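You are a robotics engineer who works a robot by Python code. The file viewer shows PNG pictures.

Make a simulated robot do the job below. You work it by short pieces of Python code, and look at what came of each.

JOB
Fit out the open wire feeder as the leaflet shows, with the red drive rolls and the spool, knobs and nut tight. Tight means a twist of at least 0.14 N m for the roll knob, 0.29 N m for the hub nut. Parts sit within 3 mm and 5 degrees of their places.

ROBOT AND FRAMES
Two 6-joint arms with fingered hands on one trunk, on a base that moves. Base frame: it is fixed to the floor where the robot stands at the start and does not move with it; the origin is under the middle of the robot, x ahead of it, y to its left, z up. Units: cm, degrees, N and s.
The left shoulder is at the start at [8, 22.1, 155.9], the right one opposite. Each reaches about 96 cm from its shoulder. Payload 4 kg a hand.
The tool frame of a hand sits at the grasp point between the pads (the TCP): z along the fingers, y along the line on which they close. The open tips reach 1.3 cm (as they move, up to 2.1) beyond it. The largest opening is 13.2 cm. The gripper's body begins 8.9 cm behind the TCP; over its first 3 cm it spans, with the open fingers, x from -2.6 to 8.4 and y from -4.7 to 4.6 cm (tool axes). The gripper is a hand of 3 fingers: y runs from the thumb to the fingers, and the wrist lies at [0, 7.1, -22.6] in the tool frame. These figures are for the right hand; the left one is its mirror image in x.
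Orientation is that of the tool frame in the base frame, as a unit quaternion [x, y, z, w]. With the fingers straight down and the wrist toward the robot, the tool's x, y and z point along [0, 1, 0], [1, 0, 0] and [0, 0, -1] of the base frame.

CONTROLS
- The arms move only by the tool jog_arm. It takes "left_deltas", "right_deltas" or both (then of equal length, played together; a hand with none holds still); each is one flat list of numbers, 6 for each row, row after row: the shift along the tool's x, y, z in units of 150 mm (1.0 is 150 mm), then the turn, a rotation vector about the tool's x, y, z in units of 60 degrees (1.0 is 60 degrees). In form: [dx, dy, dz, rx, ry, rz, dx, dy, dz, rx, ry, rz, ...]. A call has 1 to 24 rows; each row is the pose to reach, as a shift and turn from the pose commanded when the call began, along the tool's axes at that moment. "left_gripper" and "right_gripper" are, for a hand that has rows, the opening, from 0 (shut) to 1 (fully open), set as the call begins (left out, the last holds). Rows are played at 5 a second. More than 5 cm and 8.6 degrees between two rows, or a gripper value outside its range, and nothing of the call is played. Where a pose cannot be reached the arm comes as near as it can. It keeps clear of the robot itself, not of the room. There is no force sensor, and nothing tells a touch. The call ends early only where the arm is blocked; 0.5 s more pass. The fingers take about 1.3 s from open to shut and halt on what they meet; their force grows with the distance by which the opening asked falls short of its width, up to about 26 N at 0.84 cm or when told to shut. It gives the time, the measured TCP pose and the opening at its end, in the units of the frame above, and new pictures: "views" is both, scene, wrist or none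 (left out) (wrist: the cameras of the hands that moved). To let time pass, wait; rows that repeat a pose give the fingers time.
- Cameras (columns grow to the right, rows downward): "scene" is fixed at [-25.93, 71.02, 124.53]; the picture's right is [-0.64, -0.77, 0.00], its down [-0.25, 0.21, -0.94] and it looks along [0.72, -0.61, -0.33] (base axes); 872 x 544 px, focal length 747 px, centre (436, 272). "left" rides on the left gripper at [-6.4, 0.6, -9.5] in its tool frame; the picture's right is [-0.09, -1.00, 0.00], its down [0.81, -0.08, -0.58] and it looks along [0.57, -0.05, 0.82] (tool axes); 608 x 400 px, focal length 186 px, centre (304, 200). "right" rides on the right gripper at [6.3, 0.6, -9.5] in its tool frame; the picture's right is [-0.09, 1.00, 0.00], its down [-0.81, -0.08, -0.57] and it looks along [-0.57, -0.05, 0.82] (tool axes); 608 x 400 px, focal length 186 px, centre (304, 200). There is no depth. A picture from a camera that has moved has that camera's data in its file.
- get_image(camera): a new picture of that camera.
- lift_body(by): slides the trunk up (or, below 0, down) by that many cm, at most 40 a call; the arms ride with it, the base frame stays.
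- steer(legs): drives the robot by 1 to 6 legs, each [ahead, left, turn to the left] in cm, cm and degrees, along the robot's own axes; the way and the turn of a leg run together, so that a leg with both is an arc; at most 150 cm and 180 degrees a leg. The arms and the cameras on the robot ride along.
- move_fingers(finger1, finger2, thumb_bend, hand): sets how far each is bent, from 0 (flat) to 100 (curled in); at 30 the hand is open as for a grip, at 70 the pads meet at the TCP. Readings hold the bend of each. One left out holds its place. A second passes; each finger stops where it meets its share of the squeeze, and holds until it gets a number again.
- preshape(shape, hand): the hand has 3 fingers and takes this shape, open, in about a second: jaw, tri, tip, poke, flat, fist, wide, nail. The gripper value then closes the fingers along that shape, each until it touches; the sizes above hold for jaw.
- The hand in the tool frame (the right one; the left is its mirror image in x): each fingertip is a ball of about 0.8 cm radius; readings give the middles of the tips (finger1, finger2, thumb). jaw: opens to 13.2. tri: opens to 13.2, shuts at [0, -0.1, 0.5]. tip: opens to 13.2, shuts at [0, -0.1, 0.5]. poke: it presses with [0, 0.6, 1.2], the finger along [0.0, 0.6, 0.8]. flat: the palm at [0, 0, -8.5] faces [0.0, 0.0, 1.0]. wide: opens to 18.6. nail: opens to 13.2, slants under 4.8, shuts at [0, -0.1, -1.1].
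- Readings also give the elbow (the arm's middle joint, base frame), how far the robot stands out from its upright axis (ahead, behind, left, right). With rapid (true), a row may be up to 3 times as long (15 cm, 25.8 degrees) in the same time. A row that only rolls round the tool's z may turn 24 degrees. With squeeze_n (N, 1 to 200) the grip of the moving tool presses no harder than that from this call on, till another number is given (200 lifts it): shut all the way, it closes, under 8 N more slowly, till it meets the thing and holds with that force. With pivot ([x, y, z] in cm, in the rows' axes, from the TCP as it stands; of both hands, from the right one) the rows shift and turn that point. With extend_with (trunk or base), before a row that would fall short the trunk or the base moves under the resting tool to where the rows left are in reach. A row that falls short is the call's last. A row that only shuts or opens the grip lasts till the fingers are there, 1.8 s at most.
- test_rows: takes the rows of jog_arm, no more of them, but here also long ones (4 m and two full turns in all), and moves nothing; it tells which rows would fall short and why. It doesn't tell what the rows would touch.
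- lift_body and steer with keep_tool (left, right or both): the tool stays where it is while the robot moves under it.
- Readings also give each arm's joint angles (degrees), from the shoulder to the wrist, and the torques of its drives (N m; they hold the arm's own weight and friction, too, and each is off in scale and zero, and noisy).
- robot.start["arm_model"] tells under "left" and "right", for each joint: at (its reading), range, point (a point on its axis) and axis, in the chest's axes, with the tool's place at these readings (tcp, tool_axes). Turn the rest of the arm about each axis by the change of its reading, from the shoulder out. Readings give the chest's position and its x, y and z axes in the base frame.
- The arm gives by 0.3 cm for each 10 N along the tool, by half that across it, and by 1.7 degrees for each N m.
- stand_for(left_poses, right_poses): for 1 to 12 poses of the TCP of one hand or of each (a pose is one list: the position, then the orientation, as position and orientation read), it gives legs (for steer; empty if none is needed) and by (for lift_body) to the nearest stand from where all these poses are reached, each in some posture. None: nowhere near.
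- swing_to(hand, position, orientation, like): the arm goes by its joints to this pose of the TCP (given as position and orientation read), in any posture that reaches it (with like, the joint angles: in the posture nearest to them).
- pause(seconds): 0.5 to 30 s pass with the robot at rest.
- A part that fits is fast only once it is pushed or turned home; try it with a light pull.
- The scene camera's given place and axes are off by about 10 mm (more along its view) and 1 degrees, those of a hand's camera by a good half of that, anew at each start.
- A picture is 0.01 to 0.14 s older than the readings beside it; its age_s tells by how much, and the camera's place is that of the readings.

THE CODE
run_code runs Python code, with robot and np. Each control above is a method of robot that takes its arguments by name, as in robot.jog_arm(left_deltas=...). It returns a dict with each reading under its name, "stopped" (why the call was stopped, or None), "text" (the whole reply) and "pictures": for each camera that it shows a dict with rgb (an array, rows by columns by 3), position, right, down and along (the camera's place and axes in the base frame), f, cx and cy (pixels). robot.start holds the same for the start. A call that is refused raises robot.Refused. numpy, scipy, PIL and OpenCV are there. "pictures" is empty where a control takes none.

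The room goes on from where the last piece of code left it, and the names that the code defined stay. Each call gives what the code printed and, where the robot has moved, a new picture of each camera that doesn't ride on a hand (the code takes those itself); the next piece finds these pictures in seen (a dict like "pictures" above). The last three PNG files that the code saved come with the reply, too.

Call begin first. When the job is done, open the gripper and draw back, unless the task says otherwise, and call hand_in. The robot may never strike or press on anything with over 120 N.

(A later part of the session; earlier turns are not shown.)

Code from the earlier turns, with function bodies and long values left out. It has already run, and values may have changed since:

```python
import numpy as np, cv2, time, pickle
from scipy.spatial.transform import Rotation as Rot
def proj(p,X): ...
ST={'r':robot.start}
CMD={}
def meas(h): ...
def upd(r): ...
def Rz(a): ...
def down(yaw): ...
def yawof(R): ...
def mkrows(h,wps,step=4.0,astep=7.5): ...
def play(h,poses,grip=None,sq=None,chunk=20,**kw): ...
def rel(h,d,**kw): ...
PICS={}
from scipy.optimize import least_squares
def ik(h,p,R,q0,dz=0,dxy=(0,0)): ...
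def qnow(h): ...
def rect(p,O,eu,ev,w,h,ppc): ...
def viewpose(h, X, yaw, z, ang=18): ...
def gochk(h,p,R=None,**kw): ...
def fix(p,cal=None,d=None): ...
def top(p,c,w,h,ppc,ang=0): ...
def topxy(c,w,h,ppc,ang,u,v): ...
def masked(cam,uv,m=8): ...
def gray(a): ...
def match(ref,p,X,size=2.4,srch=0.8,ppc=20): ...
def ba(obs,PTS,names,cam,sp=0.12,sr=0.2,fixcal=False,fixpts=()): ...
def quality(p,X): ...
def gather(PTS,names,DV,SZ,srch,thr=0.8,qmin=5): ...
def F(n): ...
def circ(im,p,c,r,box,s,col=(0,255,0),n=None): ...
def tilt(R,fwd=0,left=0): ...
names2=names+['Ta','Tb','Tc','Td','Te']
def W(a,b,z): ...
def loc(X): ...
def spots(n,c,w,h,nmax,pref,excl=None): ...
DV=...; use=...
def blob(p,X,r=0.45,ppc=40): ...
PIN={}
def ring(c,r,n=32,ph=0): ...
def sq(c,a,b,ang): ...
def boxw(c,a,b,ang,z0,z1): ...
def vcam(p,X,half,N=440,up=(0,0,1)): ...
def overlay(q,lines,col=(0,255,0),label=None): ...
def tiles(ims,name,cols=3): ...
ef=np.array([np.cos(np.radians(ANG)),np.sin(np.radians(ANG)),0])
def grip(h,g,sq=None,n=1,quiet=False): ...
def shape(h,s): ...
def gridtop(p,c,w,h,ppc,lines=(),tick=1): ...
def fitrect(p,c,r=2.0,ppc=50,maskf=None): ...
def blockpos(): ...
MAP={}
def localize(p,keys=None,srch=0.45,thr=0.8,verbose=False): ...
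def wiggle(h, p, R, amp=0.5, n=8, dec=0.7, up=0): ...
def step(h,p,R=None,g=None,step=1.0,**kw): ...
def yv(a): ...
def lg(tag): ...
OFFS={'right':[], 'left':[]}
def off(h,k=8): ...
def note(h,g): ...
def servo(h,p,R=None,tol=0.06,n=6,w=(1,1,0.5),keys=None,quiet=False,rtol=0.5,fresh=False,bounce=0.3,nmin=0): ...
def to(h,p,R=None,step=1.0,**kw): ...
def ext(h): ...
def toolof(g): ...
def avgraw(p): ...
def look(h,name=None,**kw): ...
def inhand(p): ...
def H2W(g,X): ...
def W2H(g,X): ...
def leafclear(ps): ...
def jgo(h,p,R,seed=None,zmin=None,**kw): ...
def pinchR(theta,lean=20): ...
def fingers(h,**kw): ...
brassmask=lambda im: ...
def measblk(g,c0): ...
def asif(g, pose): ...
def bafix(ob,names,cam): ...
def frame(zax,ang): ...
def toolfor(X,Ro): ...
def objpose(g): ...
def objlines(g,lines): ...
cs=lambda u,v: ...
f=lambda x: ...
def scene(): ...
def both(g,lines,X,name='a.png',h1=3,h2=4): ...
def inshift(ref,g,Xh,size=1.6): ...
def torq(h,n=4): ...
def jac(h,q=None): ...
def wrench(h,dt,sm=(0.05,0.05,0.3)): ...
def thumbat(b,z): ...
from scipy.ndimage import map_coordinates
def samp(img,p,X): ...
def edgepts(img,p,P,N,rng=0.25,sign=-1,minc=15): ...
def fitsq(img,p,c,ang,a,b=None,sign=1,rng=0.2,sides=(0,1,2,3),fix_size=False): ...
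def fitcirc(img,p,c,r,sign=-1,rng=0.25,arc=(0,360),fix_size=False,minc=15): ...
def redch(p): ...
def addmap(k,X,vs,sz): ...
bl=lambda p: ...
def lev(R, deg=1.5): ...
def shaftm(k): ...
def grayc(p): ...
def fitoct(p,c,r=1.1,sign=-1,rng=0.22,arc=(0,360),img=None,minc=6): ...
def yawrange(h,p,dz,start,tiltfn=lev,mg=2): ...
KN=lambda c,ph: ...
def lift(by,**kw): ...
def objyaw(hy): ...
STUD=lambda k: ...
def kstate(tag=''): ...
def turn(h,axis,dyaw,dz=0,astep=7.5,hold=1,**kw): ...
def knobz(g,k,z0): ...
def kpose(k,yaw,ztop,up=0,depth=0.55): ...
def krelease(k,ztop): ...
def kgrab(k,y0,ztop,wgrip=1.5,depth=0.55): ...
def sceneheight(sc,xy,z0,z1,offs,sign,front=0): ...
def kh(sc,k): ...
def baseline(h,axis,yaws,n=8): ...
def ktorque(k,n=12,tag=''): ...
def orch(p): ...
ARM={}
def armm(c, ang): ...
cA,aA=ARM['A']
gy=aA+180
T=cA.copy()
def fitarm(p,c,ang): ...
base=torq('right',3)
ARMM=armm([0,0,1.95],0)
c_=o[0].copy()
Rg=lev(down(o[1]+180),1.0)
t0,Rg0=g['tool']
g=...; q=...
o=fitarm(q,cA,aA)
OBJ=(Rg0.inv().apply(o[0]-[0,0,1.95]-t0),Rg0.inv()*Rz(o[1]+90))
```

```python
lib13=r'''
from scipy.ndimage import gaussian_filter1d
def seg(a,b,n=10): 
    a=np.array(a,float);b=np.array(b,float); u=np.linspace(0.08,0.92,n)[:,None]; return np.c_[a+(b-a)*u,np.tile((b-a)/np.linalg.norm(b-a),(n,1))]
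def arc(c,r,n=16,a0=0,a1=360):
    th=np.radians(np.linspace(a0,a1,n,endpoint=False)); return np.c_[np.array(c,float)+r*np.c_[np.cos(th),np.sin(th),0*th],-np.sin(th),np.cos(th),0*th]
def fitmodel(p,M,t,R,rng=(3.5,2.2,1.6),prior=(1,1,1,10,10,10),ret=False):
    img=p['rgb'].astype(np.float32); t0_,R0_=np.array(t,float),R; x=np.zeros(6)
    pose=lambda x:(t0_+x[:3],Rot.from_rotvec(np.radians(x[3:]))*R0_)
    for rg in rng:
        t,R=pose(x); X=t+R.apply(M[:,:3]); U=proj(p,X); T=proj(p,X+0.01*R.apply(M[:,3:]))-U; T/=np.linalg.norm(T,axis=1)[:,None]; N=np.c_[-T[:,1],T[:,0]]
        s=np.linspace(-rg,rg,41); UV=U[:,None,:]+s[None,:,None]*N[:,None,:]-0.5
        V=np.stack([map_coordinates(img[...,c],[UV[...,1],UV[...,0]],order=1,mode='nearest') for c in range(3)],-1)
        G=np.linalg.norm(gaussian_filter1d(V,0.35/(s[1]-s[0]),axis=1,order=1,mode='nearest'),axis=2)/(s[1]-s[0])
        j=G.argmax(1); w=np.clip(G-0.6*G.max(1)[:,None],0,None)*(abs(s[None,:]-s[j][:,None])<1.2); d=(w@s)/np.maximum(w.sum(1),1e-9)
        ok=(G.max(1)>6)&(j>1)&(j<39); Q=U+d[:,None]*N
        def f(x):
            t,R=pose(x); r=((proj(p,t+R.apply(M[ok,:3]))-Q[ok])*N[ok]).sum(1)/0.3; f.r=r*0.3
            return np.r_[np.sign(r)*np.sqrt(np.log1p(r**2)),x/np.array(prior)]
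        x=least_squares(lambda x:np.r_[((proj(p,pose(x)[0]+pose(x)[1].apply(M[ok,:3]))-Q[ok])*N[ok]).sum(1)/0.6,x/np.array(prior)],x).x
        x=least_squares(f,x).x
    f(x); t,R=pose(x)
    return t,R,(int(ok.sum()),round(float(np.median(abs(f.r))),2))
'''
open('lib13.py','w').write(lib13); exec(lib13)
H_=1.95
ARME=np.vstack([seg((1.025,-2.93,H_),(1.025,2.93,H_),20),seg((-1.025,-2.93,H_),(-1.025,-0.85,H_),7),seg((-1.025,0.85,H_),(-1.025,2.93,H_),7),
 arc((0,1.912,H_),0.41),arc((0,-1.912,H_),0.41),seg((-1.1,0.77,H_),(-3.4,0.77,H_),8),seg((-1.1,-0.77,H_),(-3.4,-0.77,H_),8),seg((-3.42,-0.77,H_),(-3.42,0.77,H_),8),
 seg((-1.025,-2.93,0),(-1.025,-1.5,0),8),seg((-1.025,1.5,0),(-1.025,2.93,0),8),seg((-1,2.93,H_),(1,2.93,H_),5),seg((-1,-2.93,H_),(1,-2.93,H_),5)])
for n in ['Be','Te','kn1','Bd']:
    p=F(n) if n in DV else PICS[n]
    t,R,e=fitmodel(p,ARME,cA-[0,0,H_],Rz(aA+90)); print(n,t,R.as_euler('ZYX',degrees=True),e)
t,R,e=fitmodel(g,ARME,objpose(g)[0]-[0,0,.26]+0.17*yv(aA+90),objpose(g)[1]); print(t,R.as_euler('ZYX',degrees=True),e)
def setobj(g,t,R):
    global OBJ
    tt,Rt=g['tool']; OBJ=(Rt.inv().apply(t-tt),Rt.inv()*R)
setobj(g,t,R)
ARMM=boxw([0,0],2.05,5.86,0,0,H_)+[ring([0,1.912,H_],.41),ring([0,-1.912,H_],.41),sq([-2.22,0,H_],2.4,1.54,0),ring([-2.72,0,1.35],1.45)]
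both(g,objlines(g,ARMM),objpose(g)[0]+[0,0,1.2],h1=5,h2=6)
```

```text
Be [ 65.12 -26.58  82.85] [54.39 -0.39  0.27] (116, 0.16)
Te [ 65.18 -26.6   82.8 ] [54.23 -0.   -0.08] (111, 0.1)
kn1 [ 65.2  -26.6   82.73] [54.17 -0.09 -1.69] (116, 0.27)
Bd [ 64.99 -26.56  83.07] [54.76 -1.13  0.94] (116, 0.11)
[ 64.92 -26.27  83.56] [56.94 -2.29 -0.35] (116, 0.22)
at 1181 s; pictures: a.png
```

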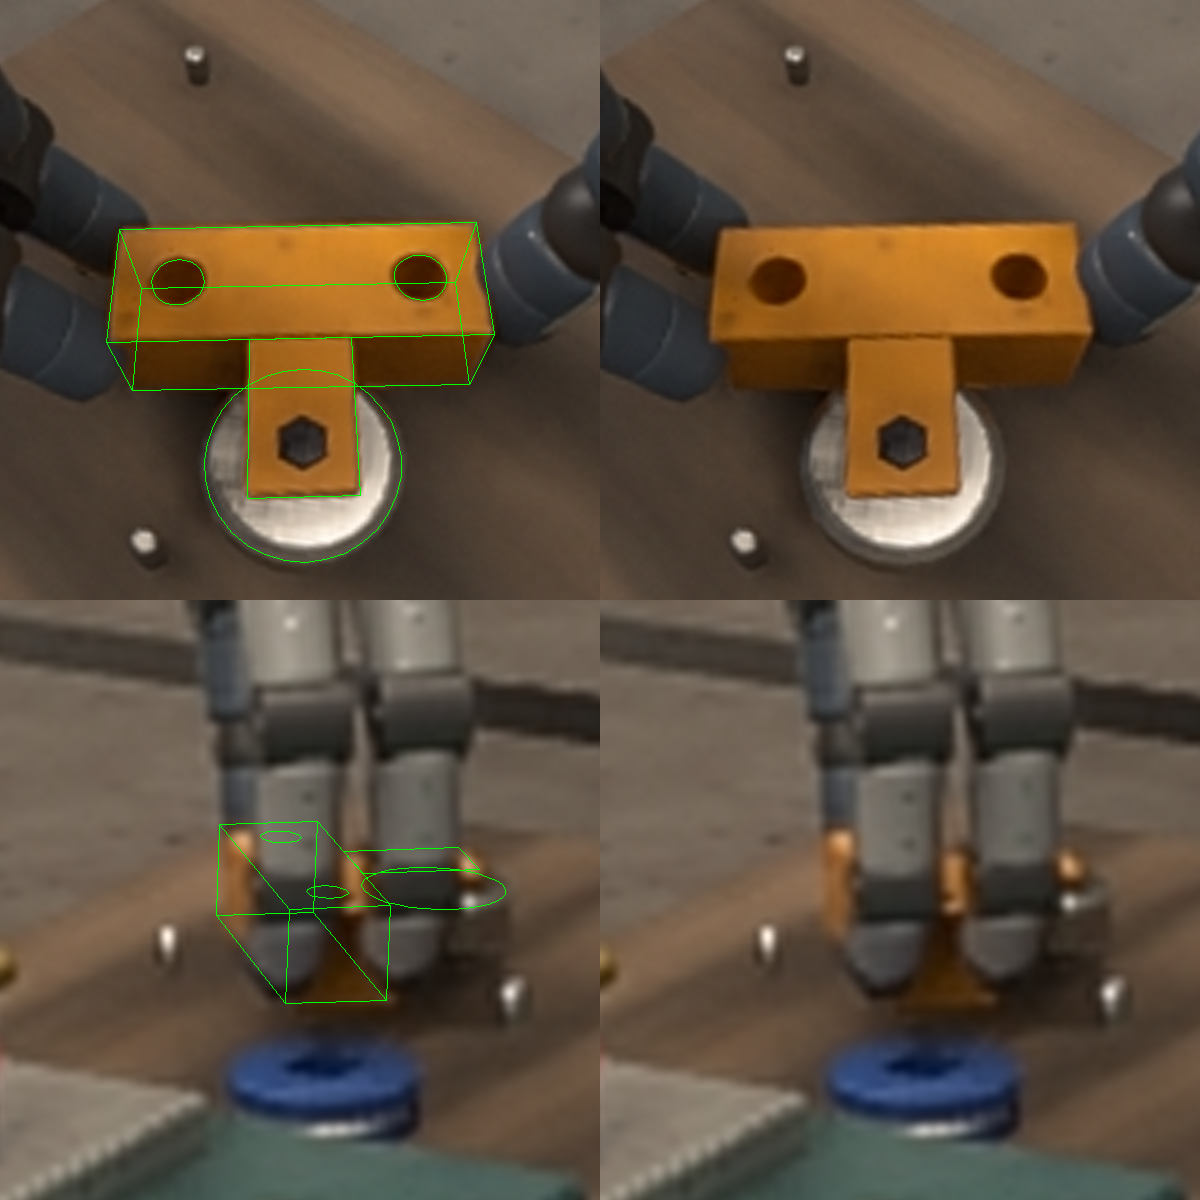

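```python
def pinfit(X,views):
    A=[];b=[];Wd=[]
    for p in views:
        if quality(p,X)<6 or quality(p,np.r_[X[:2],88.3])<6: continue
        d=(X-p['position'])*[1,1,0]; hd=np.linalg.norm(d); d/=hd; r=np.array([d[1],-d[0],0])
        if hd<4.5: continue
        s=np.linspace(-0.7,0.7,71); img=gray(p['rgb'])
        V=np.mean([samp(img,p,np.r_[X[:2],z]+s[:,None]*r) for z in np.linspace(88.7,89.6,8)],0)
        G=gaussian_filter1d(V,1.5,order=1,mode='nearest'); e=[]
        for sg,m in ((-1,(s>-0.55)&(s<-0.2)),(1,(s>0.2)&(s<0.55))):
            Gm=sg*G*m; w=np.clip(Gm-0.5*Gm.max(),0,None); e.append(w@s/max(w.sum(),1e-9) if Gm.max()>2 else np.nan)
        if np.isnan(e).any(): continue
        A.append(r[:2]); b.append(np.mean(e)); Wd.append(e[1]-e[0])
    A=np.array(A);b=np.array(b); s=least_squares(lambda x:A@x-b,np.zeros(2),loss='soft_l1',f_scale=0.02)
    return X+np.r_[s.x,0],len(b),np.std(s.fun).round(3),np.median(Wd).round(2)
views=[F(n) for n in names2 if n[0] in 'DT']+[PICS[n] for n in ('G2','G3','G4','RR1','RR2','KK')]
PIN2={}
for k in PIN:
    o_=pinfit(PIN[k],views); PIN2[k]=o_[0]; print(k,PIN[k],o_)
d=PIN2['P1']-PIN2['P4']; print(np.degrees(np.arctan2(d[1],d[0]))-90,np.linalg.norm(PIN2['P1']-PIN2['P2']),np.linalg.norm(PIN2['P3']-PIN2['P4']))
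```

```text
P1 [57.31  6.46 90.67] (array([57.34,  6.39, 90.67]), 13, np.float64(0.016), np.float64(0.77))
P2 [58.14  2.7  90.7 ] (array([58.17,  2.68, 90.7 ]), 12, np.float64(0.017), np.float64(0.77))
P3 [58.83 -0.42 90.67] (array([58.88, -0.45, 90.67]), 13, np.float64(0.012), np.float64(0.78))
P4 [59.68 -4.16 90.67] (array([59.71, -4.18, 90.67]), 14, np.float64(0.018), np.float64(0.77))
12.595020077437937 3.8082130699002663 3.821321401662068
at 1181 s; pictures: none, as the robot has not moved
```

```python
PANG=12.6
SEAT={'L':np.r_[(PIN2['P1']+PIN2['P2'])[:2]/2,88.2],'R':np.r_[(PIN2['P3']+PIN2['P4'])[:2]/2,88.2]}
PINM={'L':[ring(np.r_[PIN2[k][:2],z],r_) for k in ('P1','P2') for z,r_ in ((90.7,.24),(88.2,.37))],'R':[ring(np.r_[PIN2[k][:2],z],r_) for k in ('P3','P4') for z,r_ in ((90.7,.24),(88.2,.37))]}
Tp,Rp=toolfor(SEAT['L'],Rz(PANG)); print(Tp,yawof(Rp),ik('right',Tp+[0,0,6],Rp,qnow('right')))
rel('right',[0,0,2],step=0.7,quiet=True); gochk('right',(63,-22,95.8),step=2)
gochk('right',(60,-10,96),down(120),step=2)
gochk('right',Tp+[0,0,5.8],Rp,step=2)
OFFS['right']=[]; g=look('right'); note('right',g)
t,R,e=fitmodel(g,ARME,*objpose(g)); print(t-objpose(g)[0],R.as_euler('ZYX',degrees=True),e); setobj(g,t,R)
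Tp,Rp=toolfor(SEAT['L'],Rz(PANG))
to('right',Tp+[0,0,3.0],Rp,step=0.8)
g=servo('right',Tp+[0,0,2.95],Rp,tol=0.04,n=8,w=(1,1,0.3),bounce=0.2,rtol=0.35,nmin=1)
t,R,e=fitmodel(g,ARME,*objpose(g)); print(t-SEAT['L'],R.as_euler('ZYX',degrees=True),e)
both(g,objlines(g,ARMM+[ring([0,1.912,0],.41),ring([0,-1.912,0],.41)])+PINM['L'],SEAT['L']+[0,0,3]-0.7*ef,h1=4.5,h2=5)
```

```text
[57.9   4.44 90.04] 100.78157548501761 (array([ -33.78,   36.21,    0.  ,   56.49,  -36.41, -107.88,  -74.58]), np.float64(1.0042030047745293e-12))
right t 1184.0 pos [ 63.1  -22.05  95.66] yaw 145.2 err [ 0.1  -0.05 -0.14] rot [ 0.03 -0.25  0.16] w 5.23 q [-4.4, 17.9, 0.0, 85.3, -24.7, -72.4, -139.6]
right t 1186.1 pos [60.02 -9.92 95.86] yaw 120.1 err [ 0.02  0.08 -0.14] rot [ 0.06 -0.22  0.13] w 5.06 q [-20.7, 21.3, 0.0, 80.6, -39.4, -92.9, -104.5]
right t 1188.3 pos [58.08  4.44 95.87] yaw 100.9 err [0.18 0.   0.03] rot [ 0.2  -0.38  0.1 ] w 5.02 q [-33.9, 35.4, 0.0, 58.0, -36.6, -108.1, -74.7]
[-0.11  0.16 -0.09] [16.68 -3.6   0.45] (116, 0.29)
servo it 3 n 2 tool [58.12  4.31 93.06] err [ 0.03  0.01 -0.  ] rot [ 0.1   0.1  -0.27] off [ 0.03  0.01 -0.13]
[ 0.08 -0.01  2.91] [12.23 -1.47 -0.23] (116, 0.26)
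at 1193 s; pictures: scene, a.png
```

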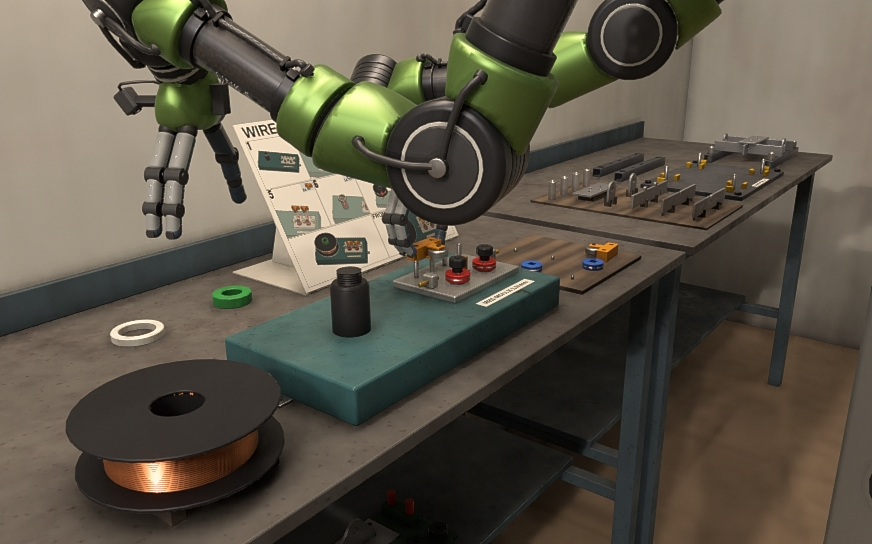

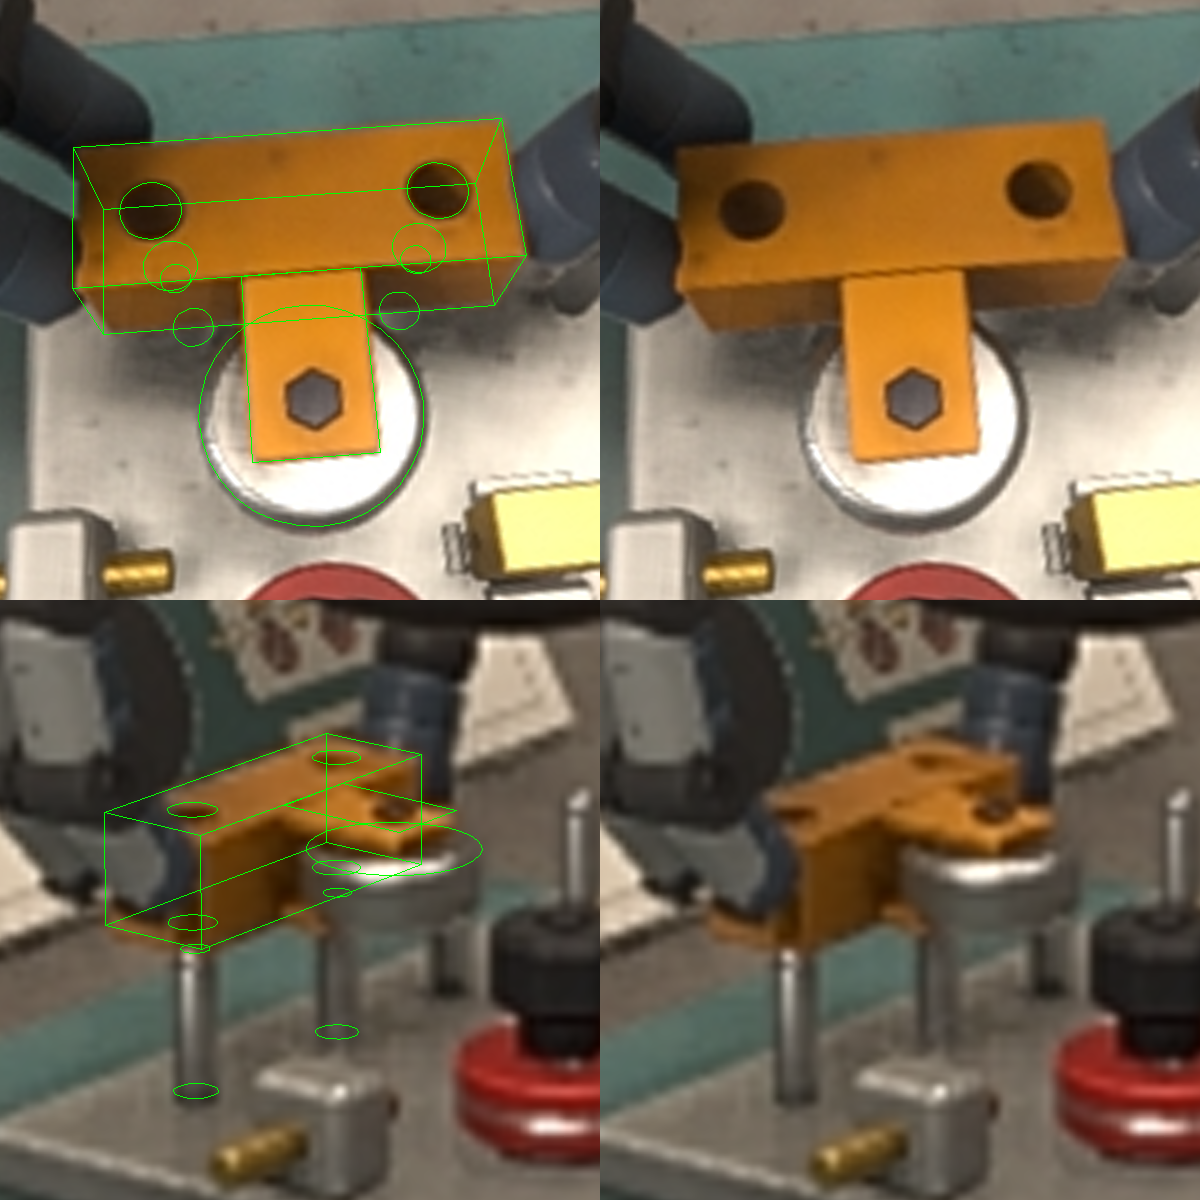

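```python
import inspect
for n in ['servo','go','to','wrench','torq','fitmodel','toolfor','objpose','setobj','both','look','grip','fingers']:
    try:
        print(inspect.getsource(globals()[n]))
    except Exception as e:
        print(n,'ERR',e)
print(CMD['right']); print(meas('right')); print(OBJ); print(SEAT)
import glob; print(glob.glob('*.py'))
```

```text
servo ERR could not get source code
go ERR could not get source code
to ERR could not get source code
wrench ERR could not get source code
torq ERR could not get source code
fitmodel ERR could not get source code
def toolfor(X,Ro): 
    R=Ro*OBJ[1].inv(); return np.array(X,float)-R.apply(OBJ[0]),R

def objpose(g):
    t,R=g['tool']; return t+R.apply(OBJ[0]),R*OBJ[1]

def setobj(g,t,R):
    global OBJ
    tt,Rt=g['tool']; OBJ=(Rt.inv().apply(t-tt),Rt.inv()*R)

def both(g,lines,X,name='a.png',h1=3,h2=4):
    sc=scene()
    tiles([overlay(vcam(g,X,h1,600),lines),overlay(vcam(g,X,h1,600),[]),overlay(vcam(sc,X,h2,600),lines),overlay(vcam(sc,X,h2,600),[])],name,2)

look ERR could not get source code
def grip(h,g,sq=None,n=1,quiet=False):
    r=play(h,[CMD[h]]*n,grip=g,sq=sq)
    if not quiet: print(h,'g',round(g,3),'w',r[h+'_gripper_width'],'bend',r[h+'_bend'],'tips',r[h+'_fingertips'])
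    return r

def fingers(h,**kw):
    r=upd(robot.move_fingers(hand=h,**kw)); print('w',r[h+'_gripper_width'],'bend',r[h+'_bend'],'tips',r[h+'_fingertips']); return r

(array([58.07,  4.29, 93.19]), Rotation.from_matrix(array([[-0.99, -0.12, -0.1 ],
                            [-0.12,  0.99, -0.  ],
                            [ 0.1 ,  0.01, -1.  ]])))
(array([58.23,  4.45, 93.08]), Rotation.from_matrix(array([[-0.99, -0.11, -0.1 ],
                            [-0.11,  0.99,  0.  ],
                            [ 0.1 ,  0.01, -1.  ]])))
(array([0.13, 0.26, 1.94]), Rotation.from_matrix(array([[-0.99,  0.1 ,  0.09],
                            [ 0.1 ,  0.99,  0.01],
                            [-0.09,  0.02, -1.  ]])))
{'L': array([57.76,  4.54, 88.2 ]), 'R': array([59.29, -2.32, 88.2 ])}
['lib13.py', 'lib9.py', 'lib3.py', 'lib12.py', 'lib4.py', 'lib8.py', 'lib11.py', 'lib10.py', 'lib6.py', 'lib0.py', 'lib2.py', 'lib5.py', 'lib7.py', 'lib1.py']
at 1193 s; pictures: none, as the robot has not moved
```

```python
h='right'
def armfit(quiet=False):
    g=look('right'); note('right',g)
    t,R,inf=fitmodel(g,ARME,*objpose(g)); setobj(g,t,R)
    e=R.as_euler('zyx',degrees=True)
    if not quiet: print('arm',t,'d seat',t-SEAT[KS],'euler zyx',e,inf,'w',ST['r']['right_gripper_width'],'tool',g['tool'][0],'n',g['n'])
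    return g,t,R
KS='L'
g,t,R=armfit()
g,t,R=armfit()
print(np.array(ARME).shape, ARME[:,:3].min(0), ARME[:,:3].max(0))
print(PINM)
PL=[ring(np.r_[PIN2[k][:2],90.7],0.375) for k in PIN2]
both(g,objlines(g,ARMM)+PL,SEAT['L']+[0,0,3.3],h1=4,h2=4.5)
```

```text
2
(116, 6) [-3.42 -2.93  0.  ] [1.02 2.93 1.95]
{'L': [array([[57.58,  6.39, 90.7 ],
       [57.58,  6.44, 90.7 ],
       [57.56,  6.49, 90.7 ],
       [57.54,  6.53, 90.7 ],
       [57.51,  6.56, 90.7 ],
       [57.48,  6.59, 90.7 ],
       [57.43,  6.62, 90.7 ],
       [57.39,  6.63, 90.7 ],
       [57.34,  6.63, 90.7 ],
       [57.3 ,  6.63, 90.7 ],
       [57.25,  6.62, 90.7 ],
       [57.21,  6.59, 90.7 ],
       [57.17,  6.56, 90.7 ],
       [57.14,  6.53, 90.7 ],
       [57.12,  6.49, 90.7 ],
       [57.11,  6.44, 90.7 ],
       [57.1 ,  6.39, 90.7 ],
       [57.11,  6.35, 90.7 ],
       [57.12,  6.3 , 90.7 ],
       [57.14,  6.26, 90.7 ],
       [57.17,  6.22, 90.7 ],
       [57.21,  6.19, 90.7 ],
       [57.25,  6.17, 90.7 ],
       [57.3 ,  6.16, 90.7 ],
       [57.34,  6.15, 90.7 ],
       [57.39,  6.16, 90.7 ],
       [57.43,  6.17, 90.7 ],
       [57.48,  6.19, 90.7 ],
       [57.51,  6.22, 90.7 ],
       [57.54,  6.26, 90.7 ],
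       [57.56,  6.3 , 90.7 ],
       [57.58,  6.35, 90.7 ],
       [57.58,  6.39, 90.7 ]]), array([[57.71,  6.39, 88.2 ],
       [57.71,  6.47, 88.2 ],
       [57.68,  6.54, 88.2 ],
       [57.65,  6.6 , 88.2 ],
       [57.6 ,  6.66, 88.2 ],
       [57.55,  6.7 , 88.2 ],
       [57.48,  6.74, 88.2 ],
       [57.42,  6.76, 88.2 ],
       [57.34,  6.76, 88.2 ],
       [57.27,  6.76, 88.2 ],
       [57.2 ,  6.74, 88.2 ],
       [57.14,  6.7 , 88.2 ],
       [57.08,  6.66, 88.2 ],
       [57.04,  6.6 , 88.2 ],
       [57.  ,  6.54, 88.2 ],
       [56.98,  6.47, 88.2 ],
       [56.97,  6.39, 88.2 ],
       [56.98,  6.32, 88.2 ],
       [57.  ,  6.25, 88.2 ],
       [57.04,  6.19, 88.2 ],
       [57.08,  6.13, 88.2 ],
       [57.14,  6.09, 88.2 ],
       [57.2 ,  6.05, 88.2 ],
       [57.27,  6.03, 88.2 ],
       [57.34,  6.02, 88.2 ],
       [57.42,  6.03, 88.2 ],
       [57.48,  6.05, 88.2 ],
       [57.55,  6.09, 88.2 ],
       [57.6 ,  6.13, 88.2 ],
       [57.65,  6.19, 88.2 ],
       [57.68,  6.25, 88.2 ],
       [57.71,  6.32, 88.2 ],
       [57.71,  6.39, 88.2 ]]), array([[58.41,  2.68, 90.7 ],
       [58.41,  2.72, 90.7 ],
       [58.4 ,  2.77, 90.7 ],
       [58.37,  2.81, 90.7 ],
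       [58.34,  2.85, 90.7 ],
       [58.31,  2.88, 90.7 ],
       [58.27,  2.9 , 90.7 ],
       [58.22,  2.91, 90.7 ],
       [58.17,  2.92, 90.7 ],
       [58.13,  2.91, 90.7 ],
       [58.08,  2.9 , 90.7 ],
       [58.04,  2.88, 90.7 ],
       [58.  ,  2.85, 90.7 ],
       [57.97,  2.81, 90.7 ],
       [57.95,  2.77, 90.7 ],
       [57.94,  2.72, 90.7 ],
       [57.93,  2.68, 90.7 ],
       [57.94,  2.63, 90.7 ],
       [57.95,  2.59, 90.7 ],
       [57.97,  2.54, 90.7 ],
       [58.  ,  2.51, 90.7 ],
       [58.04,  2.48, 90.7 ],
       [58.08,  2.46, 90.7 ],
       [58.13,  2.44, 90.7 ],
       [58.17,  2.44, 90.7 ],
       [58.22,  2.44, 90.7 ],
       [58.27,  2.46, 90.7 ],
       [58.31,  2.48, 90.7 ],
       [58.34,  2.51, 90.7 ],
       [58.37,  2.54, 90.7 ],
       [58.4 ,  2.59, 90.7 ],
       [58.41,  2.63, 90.7 ],
       [58.41,  2.68, 90.7 ]]), array([[58.54,  2.68, 88.2 ],
       [58.54,  2.75, 88.2 ],
       [58.52,  2.82, 88.2 ],
       [58.48,  2.88, 88.2 ],
       [58.44,  2.94, 88.2 ],
       [58.38,  2.99, 88.2 ],
       [58.32,  3.02, 88.2 ],
       [58.25,  3.04, 88.2 ],
       [58.17,  3.05, 88.2 ],
       [58.1 ,  3.04, 88.2 ],
       [58.03,  3.02, 88.2 ],
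       [57.97,  2.99, 88.2 ],
       [57.91,  2.94, 88.2 ],
       [57.87,  2.88, 88.2 ],
       [57.83,  2.82, 88.2 ],
       [57.81,  2.75, 88.2 ],
       [57.8 ,  2.68, 88.2 ],
       [57.81,  2.61, 88.2 ],
       [57.83,  2.54, 88.2 ],
       [57.87,  2.47, 88.2 ],
       [57.91,  2.42, 88.2 ],
       [57.97,  2.37, 88.2 ],
       [58.03,  2.34, 88.2 ],
       [58.1 ,  2.32, 88.2 ],
       [58.17,  2.31, 88.2 ],
       [58.25,  2.32, 88.2 ],
       [58.32,  2.34, 88.2 ],
       [58.38,  2.37, 88.2 ],
       [58.44,  2.42, 88.2 ],
       [58.48,  2.47, 88.2 ],
       [58.52,  2.54, 88.2 ],
       [58.54,  2.61, 88.2 ],
       [58.54,  2.68, 88.2 ]])], 'R': [array([[59.12, -0.45, 90.7 ],
       [59.12, -0.41, 90.7 ],
       [59.1 , -0.36, 90.7 ],
       [59.08, -0.32, 90.7 ],
       [59.05, -0.28, 90.7 ],
       [59.02, -0.25, 90.7 ],
       [58.97, -0.23, 90.7 ],
       [58.93, -0.22, 90.7 ],
       [58.88, -0.21, 90.7 ],
       [58.84, -0.22, 90.7 ],
       [58.79, -0.23, 90.7 ],
       [58.75, -0.25, 90.7 ],
       [58.71, -0.28, 90.7 ],
       [58.68, -0.32, 90.7 ],
       [58.66, -0.36, 90.7 ],
       [58.65, -0.41, 90.7 ],
       [58.64, -0.45, 90.7 ],
       [58.65, -0.5 , 90.7 ],
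       [58.66, -0.54, 90.7 ],
       [58.68, -0.59, 90.7 ],
       [58.71, -0.62, 90.7 ],
       [58.75, -0.65, 90.7 ],
       [58.79, -0.67, 90.7 ],
       [58.84, -0.69, 90.7 ],
       [58.88, -0.69, 90.7 ],
       [58.93, -0.69, 90.7 ],
       [58.97, -0.67, 90.7 ],
       [59.02, -0.65, 90.7 ],
       [59.05, -0.62, 90.7 ],
       [59.08, -0.59, 90.7 ],
       [59.1 , -0.54, 90.7 ],
       [59.12, -0.5 , 90.7 ],
       [59.12, -0.45, 90.7 ]]), array([[59.25, -0.45, 88.2 ],
       [59.24, -0.38, 88.2 ],
       [59.22, -0.31, 88.2 ],
       [59.19, -0.25, 88.2 ],
       [59.14, -0.19, 88.2 ],
       [59.09, -0.14, 88.2 ],
       [59.02, -0.11, 88.2 ],
       [58.95, -0.09, 88.2 ],
       [58.88, -0.08, 88.2 ],
       [58.81, -0.09, 88.2 ],
       [58.74, -0.11, 88.2 ],
       [58.68, -0.14, 88.2 ],
       [58.62, -0.19, 88.2 ],
       [58.57, -0.25, 88.2 ],
       [58.54, -0.31, 88.2 ],
       [58.52, -0.38, 88.2 ],
       [58.51, -0.45, 88.2 ],
       [58.52, -0.52, 88.2 ],
       [58.54, -0.59, 88.2 ],
       [58.57, -0.66, 88.2 ],
       [58.62, -0.71, 88.2 ],
       [58.68, -0.76, 88.2 ],
       [58.74, -0.79, 88.2 ],
       [58.81, -0.81, 88.2 ],
       [58.88, -0.82, 88.2 ],
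       [58.95, -0.81, 88.2 ],
       [59.02, -0.79, 88.2 ],
       [59.09, -0.76, 88.2 ],
       [59.14, -0.71, 88.2 ],
       [59.19, -0.66, 88.2 ],
       [59.22, -0.59, 88.2 ],
       [59.24, -0.52, 88.2 ],
       [59.25, -0.45, 88.2 ]]), array([[59.95, -4.18, 90.7 ],
       [59.94, -4.14, 90.7 ],
       [59.93, -4.09, 90.7 ],
       [59.91, -4.05, 90.7 ],
       [59.88, -4.01, 90.7 ],
       [59.84, -3.98, 90.7 ],
       [59.8 , -3.96, 90.7 ],
       [59.75, -3.95, 90.7 ],
       [59.71, -3.94, 90.7 ],
       [59.66, -3.95, 90.7 ],
       [59.61, -3.96, 90.7 ],
       [59.57, -3.98, 90.7 ],
       [59.54, -4.01, 90.7 ],
       [59.51, -4.05, 90.7 ],
       [59.48, -4.09, 90.7 ],
       [59.47, -4.14, 90.7 ],
       [59.47, -4.18, 90.7 ],
       [59.47, -4.23, 90.7 ],
       [59.48, -4.27, 90.7 ],
       [59.51, -4.32, 90.7 ],
       [59.54, -4.35, 90.7 ],
       [59.57, -4.38, 90.7 ],
       [59.61, -4.4 , 90.7 ],
       [59.66, -4.42, 90.7 ],
       [59.71, -4.42, 90.7 ],
       [59.75, -4.42, 90.7 ],
       [59.8 , -4.4 , 90.7 ],
       [59.84, -4.38, 90.7 ],
       [59.88, -4.35, 90.7 ],
       [59.91, -4.32, 90.7 ],
       [59.93, -4.27, 90.7 ],
       [59.94, -4.23, 90.7 ],
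       [59.95, -4.18, 90.7 ]]), array([[60.08, -4.18, 88.2 ],
       [60.07, -4.11, 88.2 ],
       [60.05, -4.04, 88.2 ],
       [60.01, -3.98, 88.2 ],
       [59.97, -3.92, 88.2 ],
       [59.91, -3.88, 88.2 ],
       [59.85, -3.84, 88.2 ],
       [59.78, -3.82, 88.2 ],
       [59.71, -3.81, 88.2 ],
       [59.63, -3.82, 88.2 ],
       [59.56, -3.84, 88.2 ],
       [59.5 , -3.88, 88.2 ],
       [59.44, -3.92, 88.2 ],
       [59.4 , -3.98, 88.2 ],
       [59.36, -4.04, 88.2 ],
       [59.34, -4.11, 88.2 ],
       [59.34, -4.18, 88.2 ],
       [59.34, -4.26, 88.2 ],
       [59.36, -4.32, 88.2 ],
       [59.4 , -4.39, 88.2 ],
       [59.44, -4.44, 88.2 ],
       [59.5 , -4.49, 88.2 ],
       [59.56, -4.52, 88.2 ],
       [59.63, -4.55, 88.2 ],
       [59.71, -4.55, 88.2 ],
       [59.78, -4.55, 88.2 ],
       [59.85, -4.52, 88.2 ],
       [59.91, -4.49, 88.2 ],
       [59.97, -4.44, 88.2 ],
       [60.01, -4.39, 88.2 ],
       [60.05, -4.32, 88.2 ],
       [60.07, -4.26, 88.2 ],
       [60.08, -4.18, 88.2 ]])]}
at 1193 s; pictures: a.png
```

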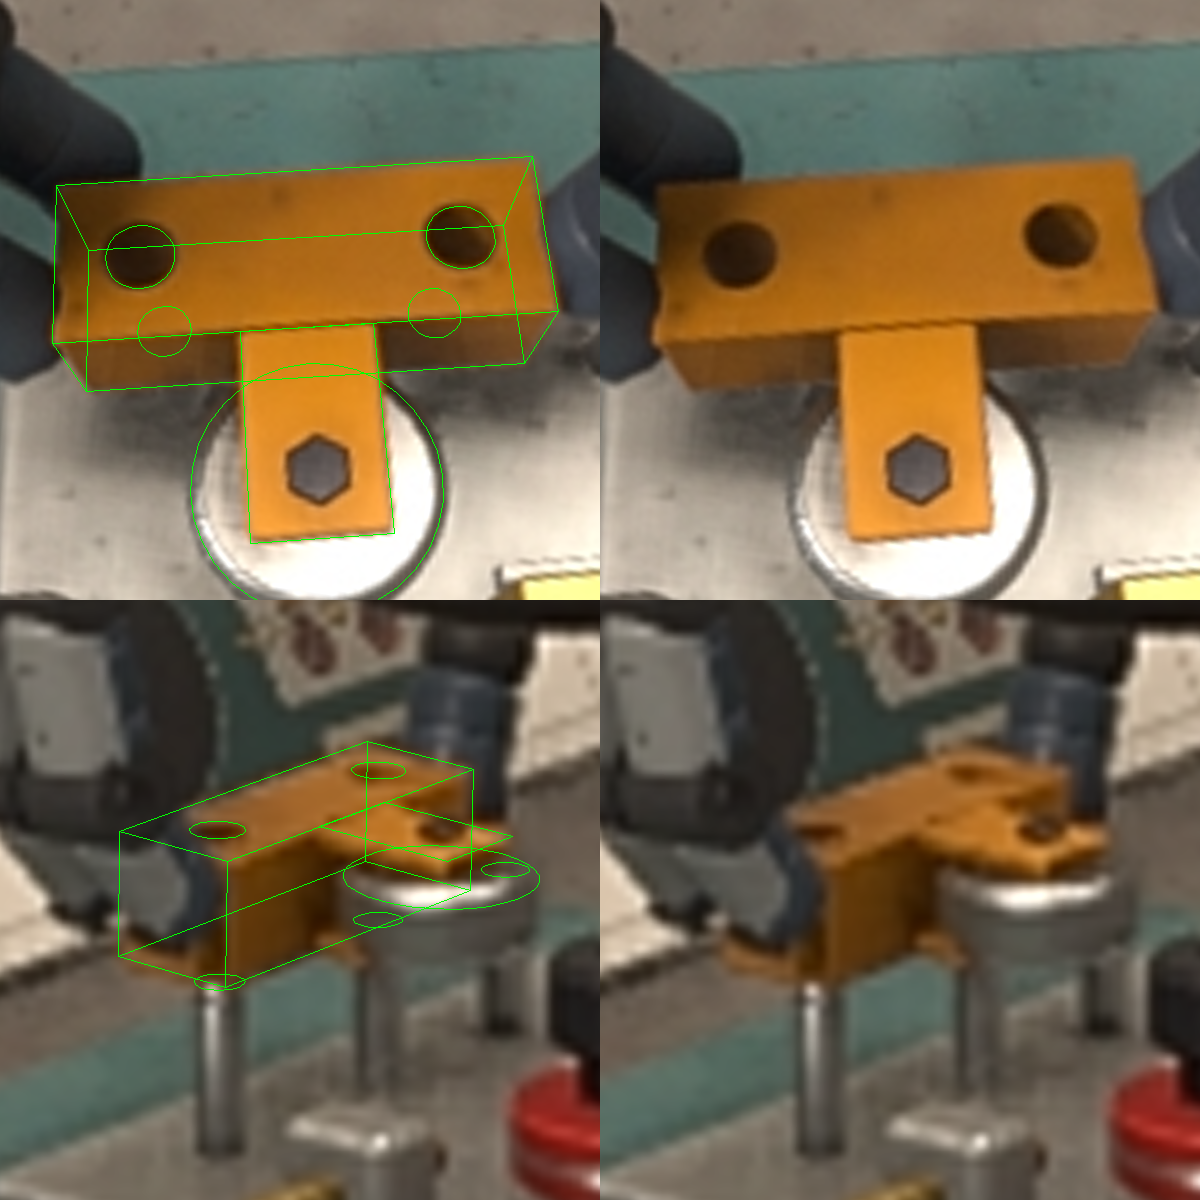

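```python
g,t,R=armfit()
Tp,Rp=toolfor(SEAT['L'],Rz(PANG))
print('Tp',Tp,'dR',np.degrees((Rp*g['tool'][1].inv()).as_rotvec()))
base=torq('right',4)
Rc=Rp*g['tool'][1].inv()*CMD['right'][1]
for dz in (2.65,2.4,2.15):
    to('right',Tp+[0,0,dz],Rc,step=0.3)
    w=wrench('right',torq('right',3)-base)
    g,t,R=armfit(); print('  dz',dz,'F',w)
    if w[2]<-6: break
both(g,objlines(g,ARMM)+PL,SEAT['L']+[0,0,3.0],h1=4,h2=4.5)
```

```text
arm [57.85  4.54 91.11] d seat [0.09 0.   2.91] euler zyx [12.47 -1.58  0.62] (116, 0.25) w 5.03 tool [58.12  4.31 93.06] n 2
Tp [58.09  4.32 90.14] dR [-0.62  1.58  0.14]
arm [57.76  4.5  90.71] d seat [-0.   -0.04  2.51] euler zyx [12.96  0.01 -0.32] (116, 0.29) w 5.03 tool [58.09  4.3  92.65] n 2
  dz 2.65 F [0.15 0.33 1.5  0.04 0.02 0.07]
arm [57.77  4.58 90.66] d seat [0.01 0.04 2.46] euler zyx [13.02  0.19 -0.31] (116, 0.29) w 5.03 tool [58.11  4.37 92.6 ] n 2
  dz 2.4 F [ 0.02 -0.11  0.28  0.02  0.03  0.04]
arm [57.86  4.51 90.28] d seat [ 0.1  -0.02  2.08] euler zyx [13.14 -0.1  -0.04] (116, 0.28) w 5.03 tool [58.19  4.29 92.24] n 2
  dz 2.15 F [ 0.32 -0.13  0.17 -0.02  0.    0.03]
at 1201 s; pictures: scene, a.png
```

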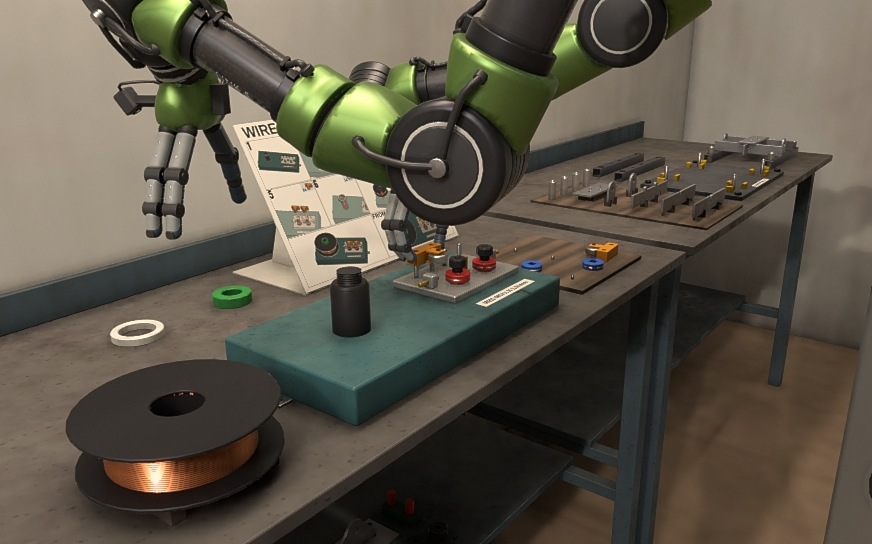

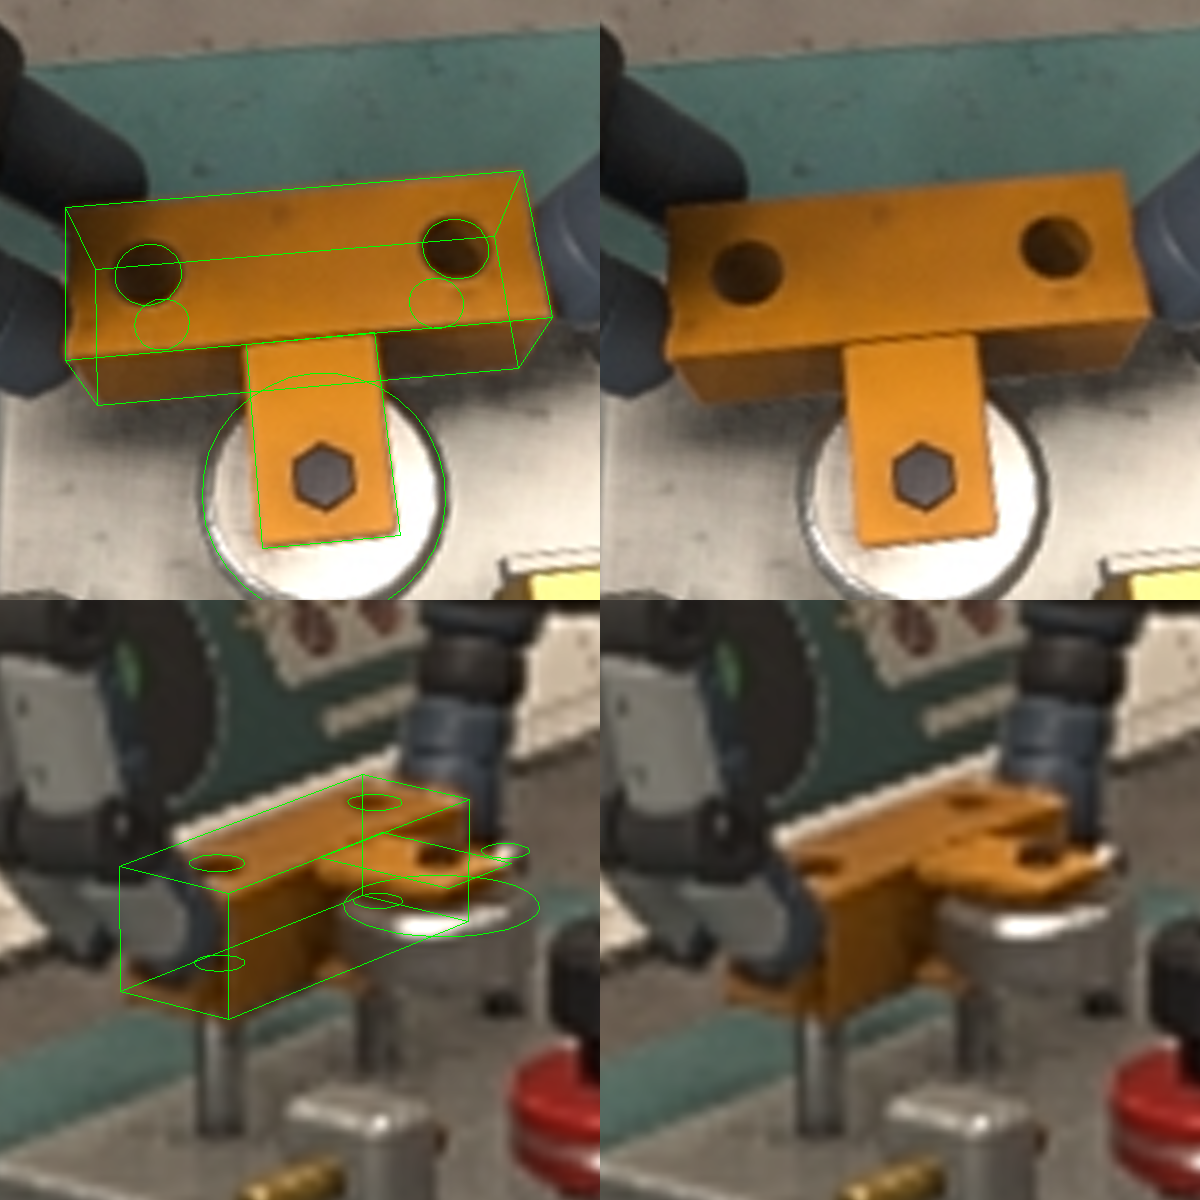

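```python
for dz in (1.8,1.45,1.1,0.85):
    to('right',Tp+[0,0,dz],Rc,step=0.3)
    w=wrench('right',torq('right',3)-base)
    g,t,R=armfit(); print('  dz',dz,'F',w)
    if w[2]<-6: break
r=ST['r']; tips=r['right_fingertips']; print(tips)
T,Rt=g['tool']
for k,v in (tips.items() if isinstance(tips,dict) else enumerate(tips)):
    X=T+Rt.apply(v); print(k,X,'to P3 top',X-np.r_[PIN2['P3'][:2],90.7] if 'P3' in PIN2 else PIN2.keys())
both(g,objlines(g,ARMM)+PL,SEAT['L']+[0,0,2.0],h1=4.5,h2=4.5)
```

```text
arm [57.79  4.53 90.  ] d seat [ 0.03 -0.01  1.8 ] euler zyx [12.69 -1.67 -0.56] (116, 0.29) w 5.05 tool [58.08  4.27 91.94] n 2
  dz 1.8 F [-0.08 -1.    0.49  0.03  0.02  0.01]
arm [57.82  4.55 89.56] d seat [0.06 0.01 1.36] euler zyx [12.81 -2.99  0.63] (115, 0.26) w 5.05 tool [58.07  4.37 91.52] n 2
  dz 1.45 F [ 0.22  0.19  0.32 -0.01  0.01  0.01]
arm [57.84  4.54 89.25] d seat [0.09 0.   1.05] euler zyx [13.25 -0.85  0.46] (116, 0.28) w 5.08 tool [58.18  4.28 91.16] n 2
  dz 1.1 F [ 0.7  -0.16  0.04  0.01  0.03 -0.02]
arm [57.86  4.52 89.04] d seat [ 0.1  -0.02  0.84] euler zyx [13.08 -2.    0.43] (116, 0.29) w 5.13 tool [58.15  4.27 90.97] n 2
  dz 0.85 F [ 0.35 -0.39  0.12  0.01  0.02  0.  ]
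[[1.17, 3.66, 0.52], [-1.23, 2.98, 0.46], [0.01, -3.4, 0.38]]
0 [56.49  7.76 90.59] to P3 top [-2.39  8.21 -0.11]
1 [58.95  7.37 90.36] to P3 top [ 0.06  7.82 -0.34]
2 [58.51  0.89 90.6 ] to P3 top [-0.37  1.34 -0.1 ]
at 1211 s; pictures: scene, a.png
```

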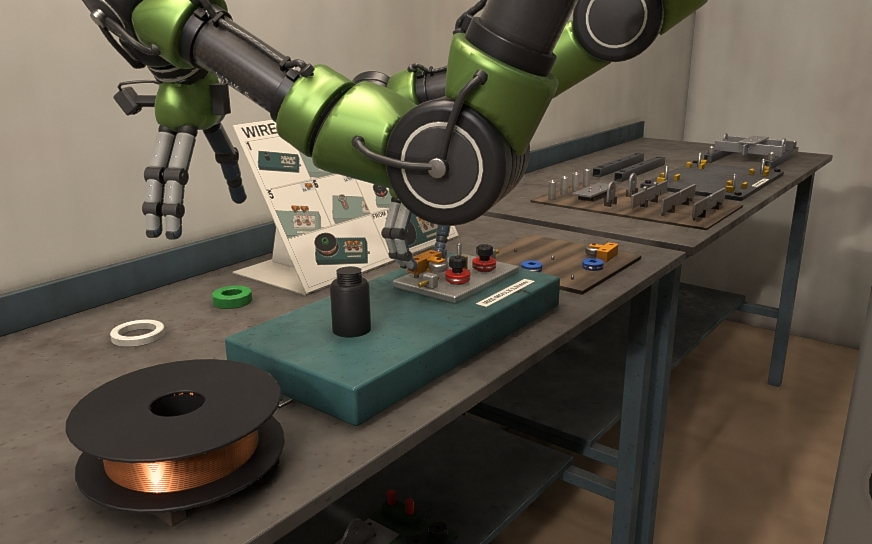

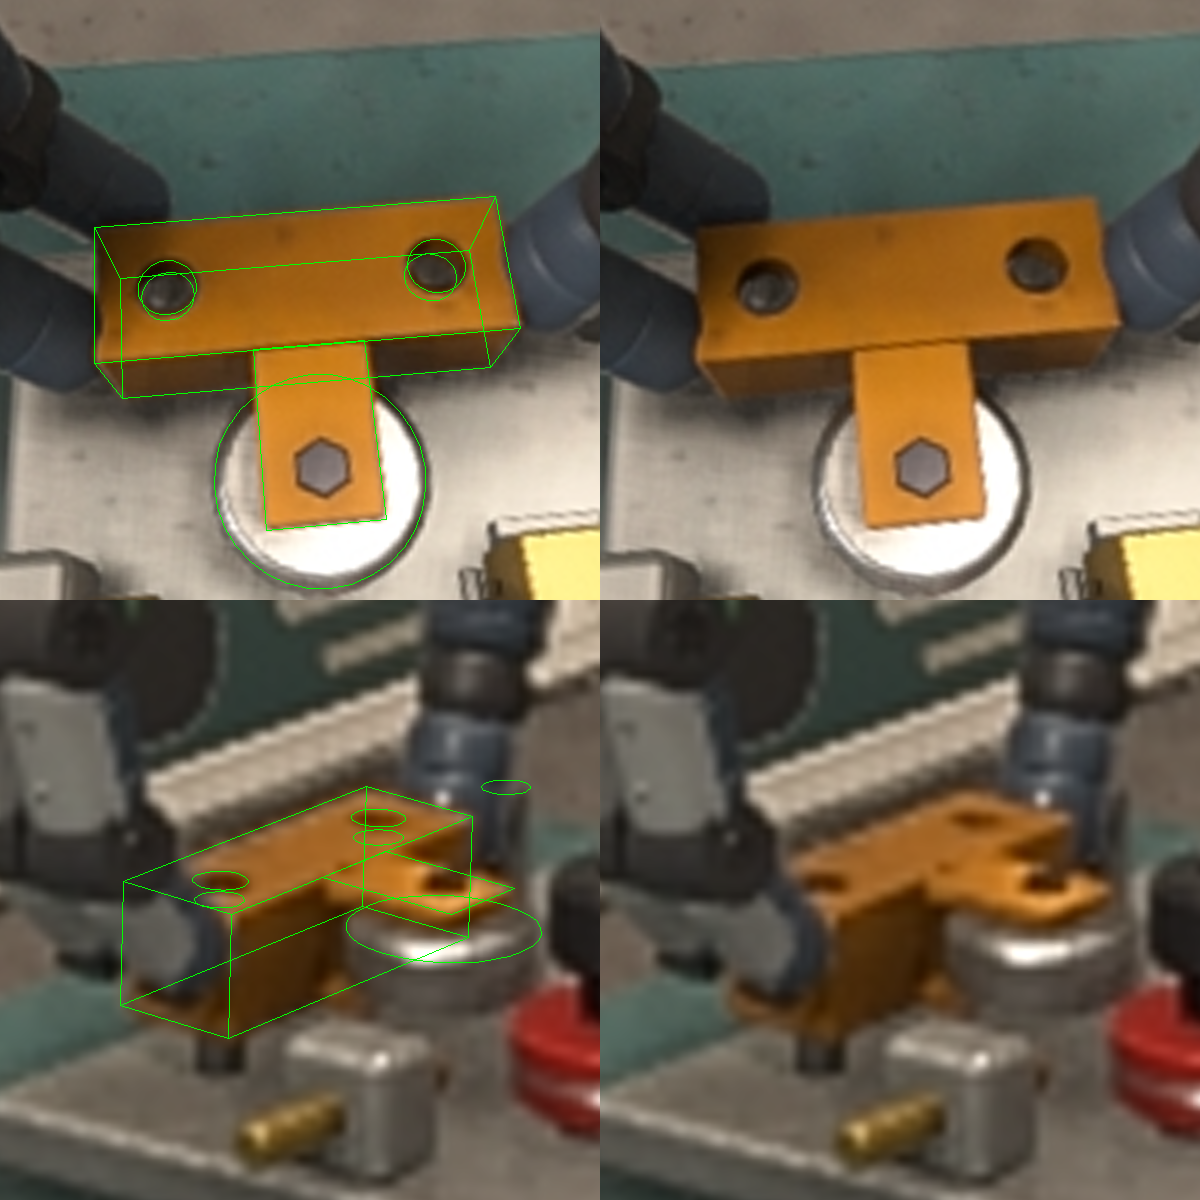

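```python
for dz in (0.6,0.4,0.2,0.0):
    to('right',Tp+[-0.03,0.03,dz],Rc,step=0.3)
    w=wrench('right',torq('right',3)-base)
    g,t,R=armfit(); print('  dz',dz,'F',w,ST['r']['right_fingertips'])
    if np.linalg.norm(w[:3])>3: break
both(g,objlines(g,ARMM)+PL,SEAT['L']+[0,0,2.0],h1=4.5,h2=4.5)
```

```text
arm [57.87  4.44 88.83] d seat [ 0.11 -0.1   0.63] euler zyx [12.37 -2.7  -0.15] (116, 0.28) w 5.07 tool [58.08  4.24 90.78] n 2
  dz 0.6 F [-2.69 -1.08 -0.5  -0.03 -0.    0.09] [[1.17, 3.66, 0.52], [-1.23, 2.98, 0.46], [0.01, -3.4, 0.38]]
arm [57.84  4.53 88.66] d seat [ 0.08 -0.    0.46] euler zyx [12.58 -2.4  -1.03] (116, 0.24) w 5.09 tool [58.09  4.25 90.64] n 2
  dz 0.4 F [-1.56 -1.82 -2.1   0.01  0.02  0.06] [[1.27, 3.68, 0.52], [-1.21, 3.18, 0.54], [0.06, -3.3, 0.4]]
at 1216 s; pictures: scene, a.png
```

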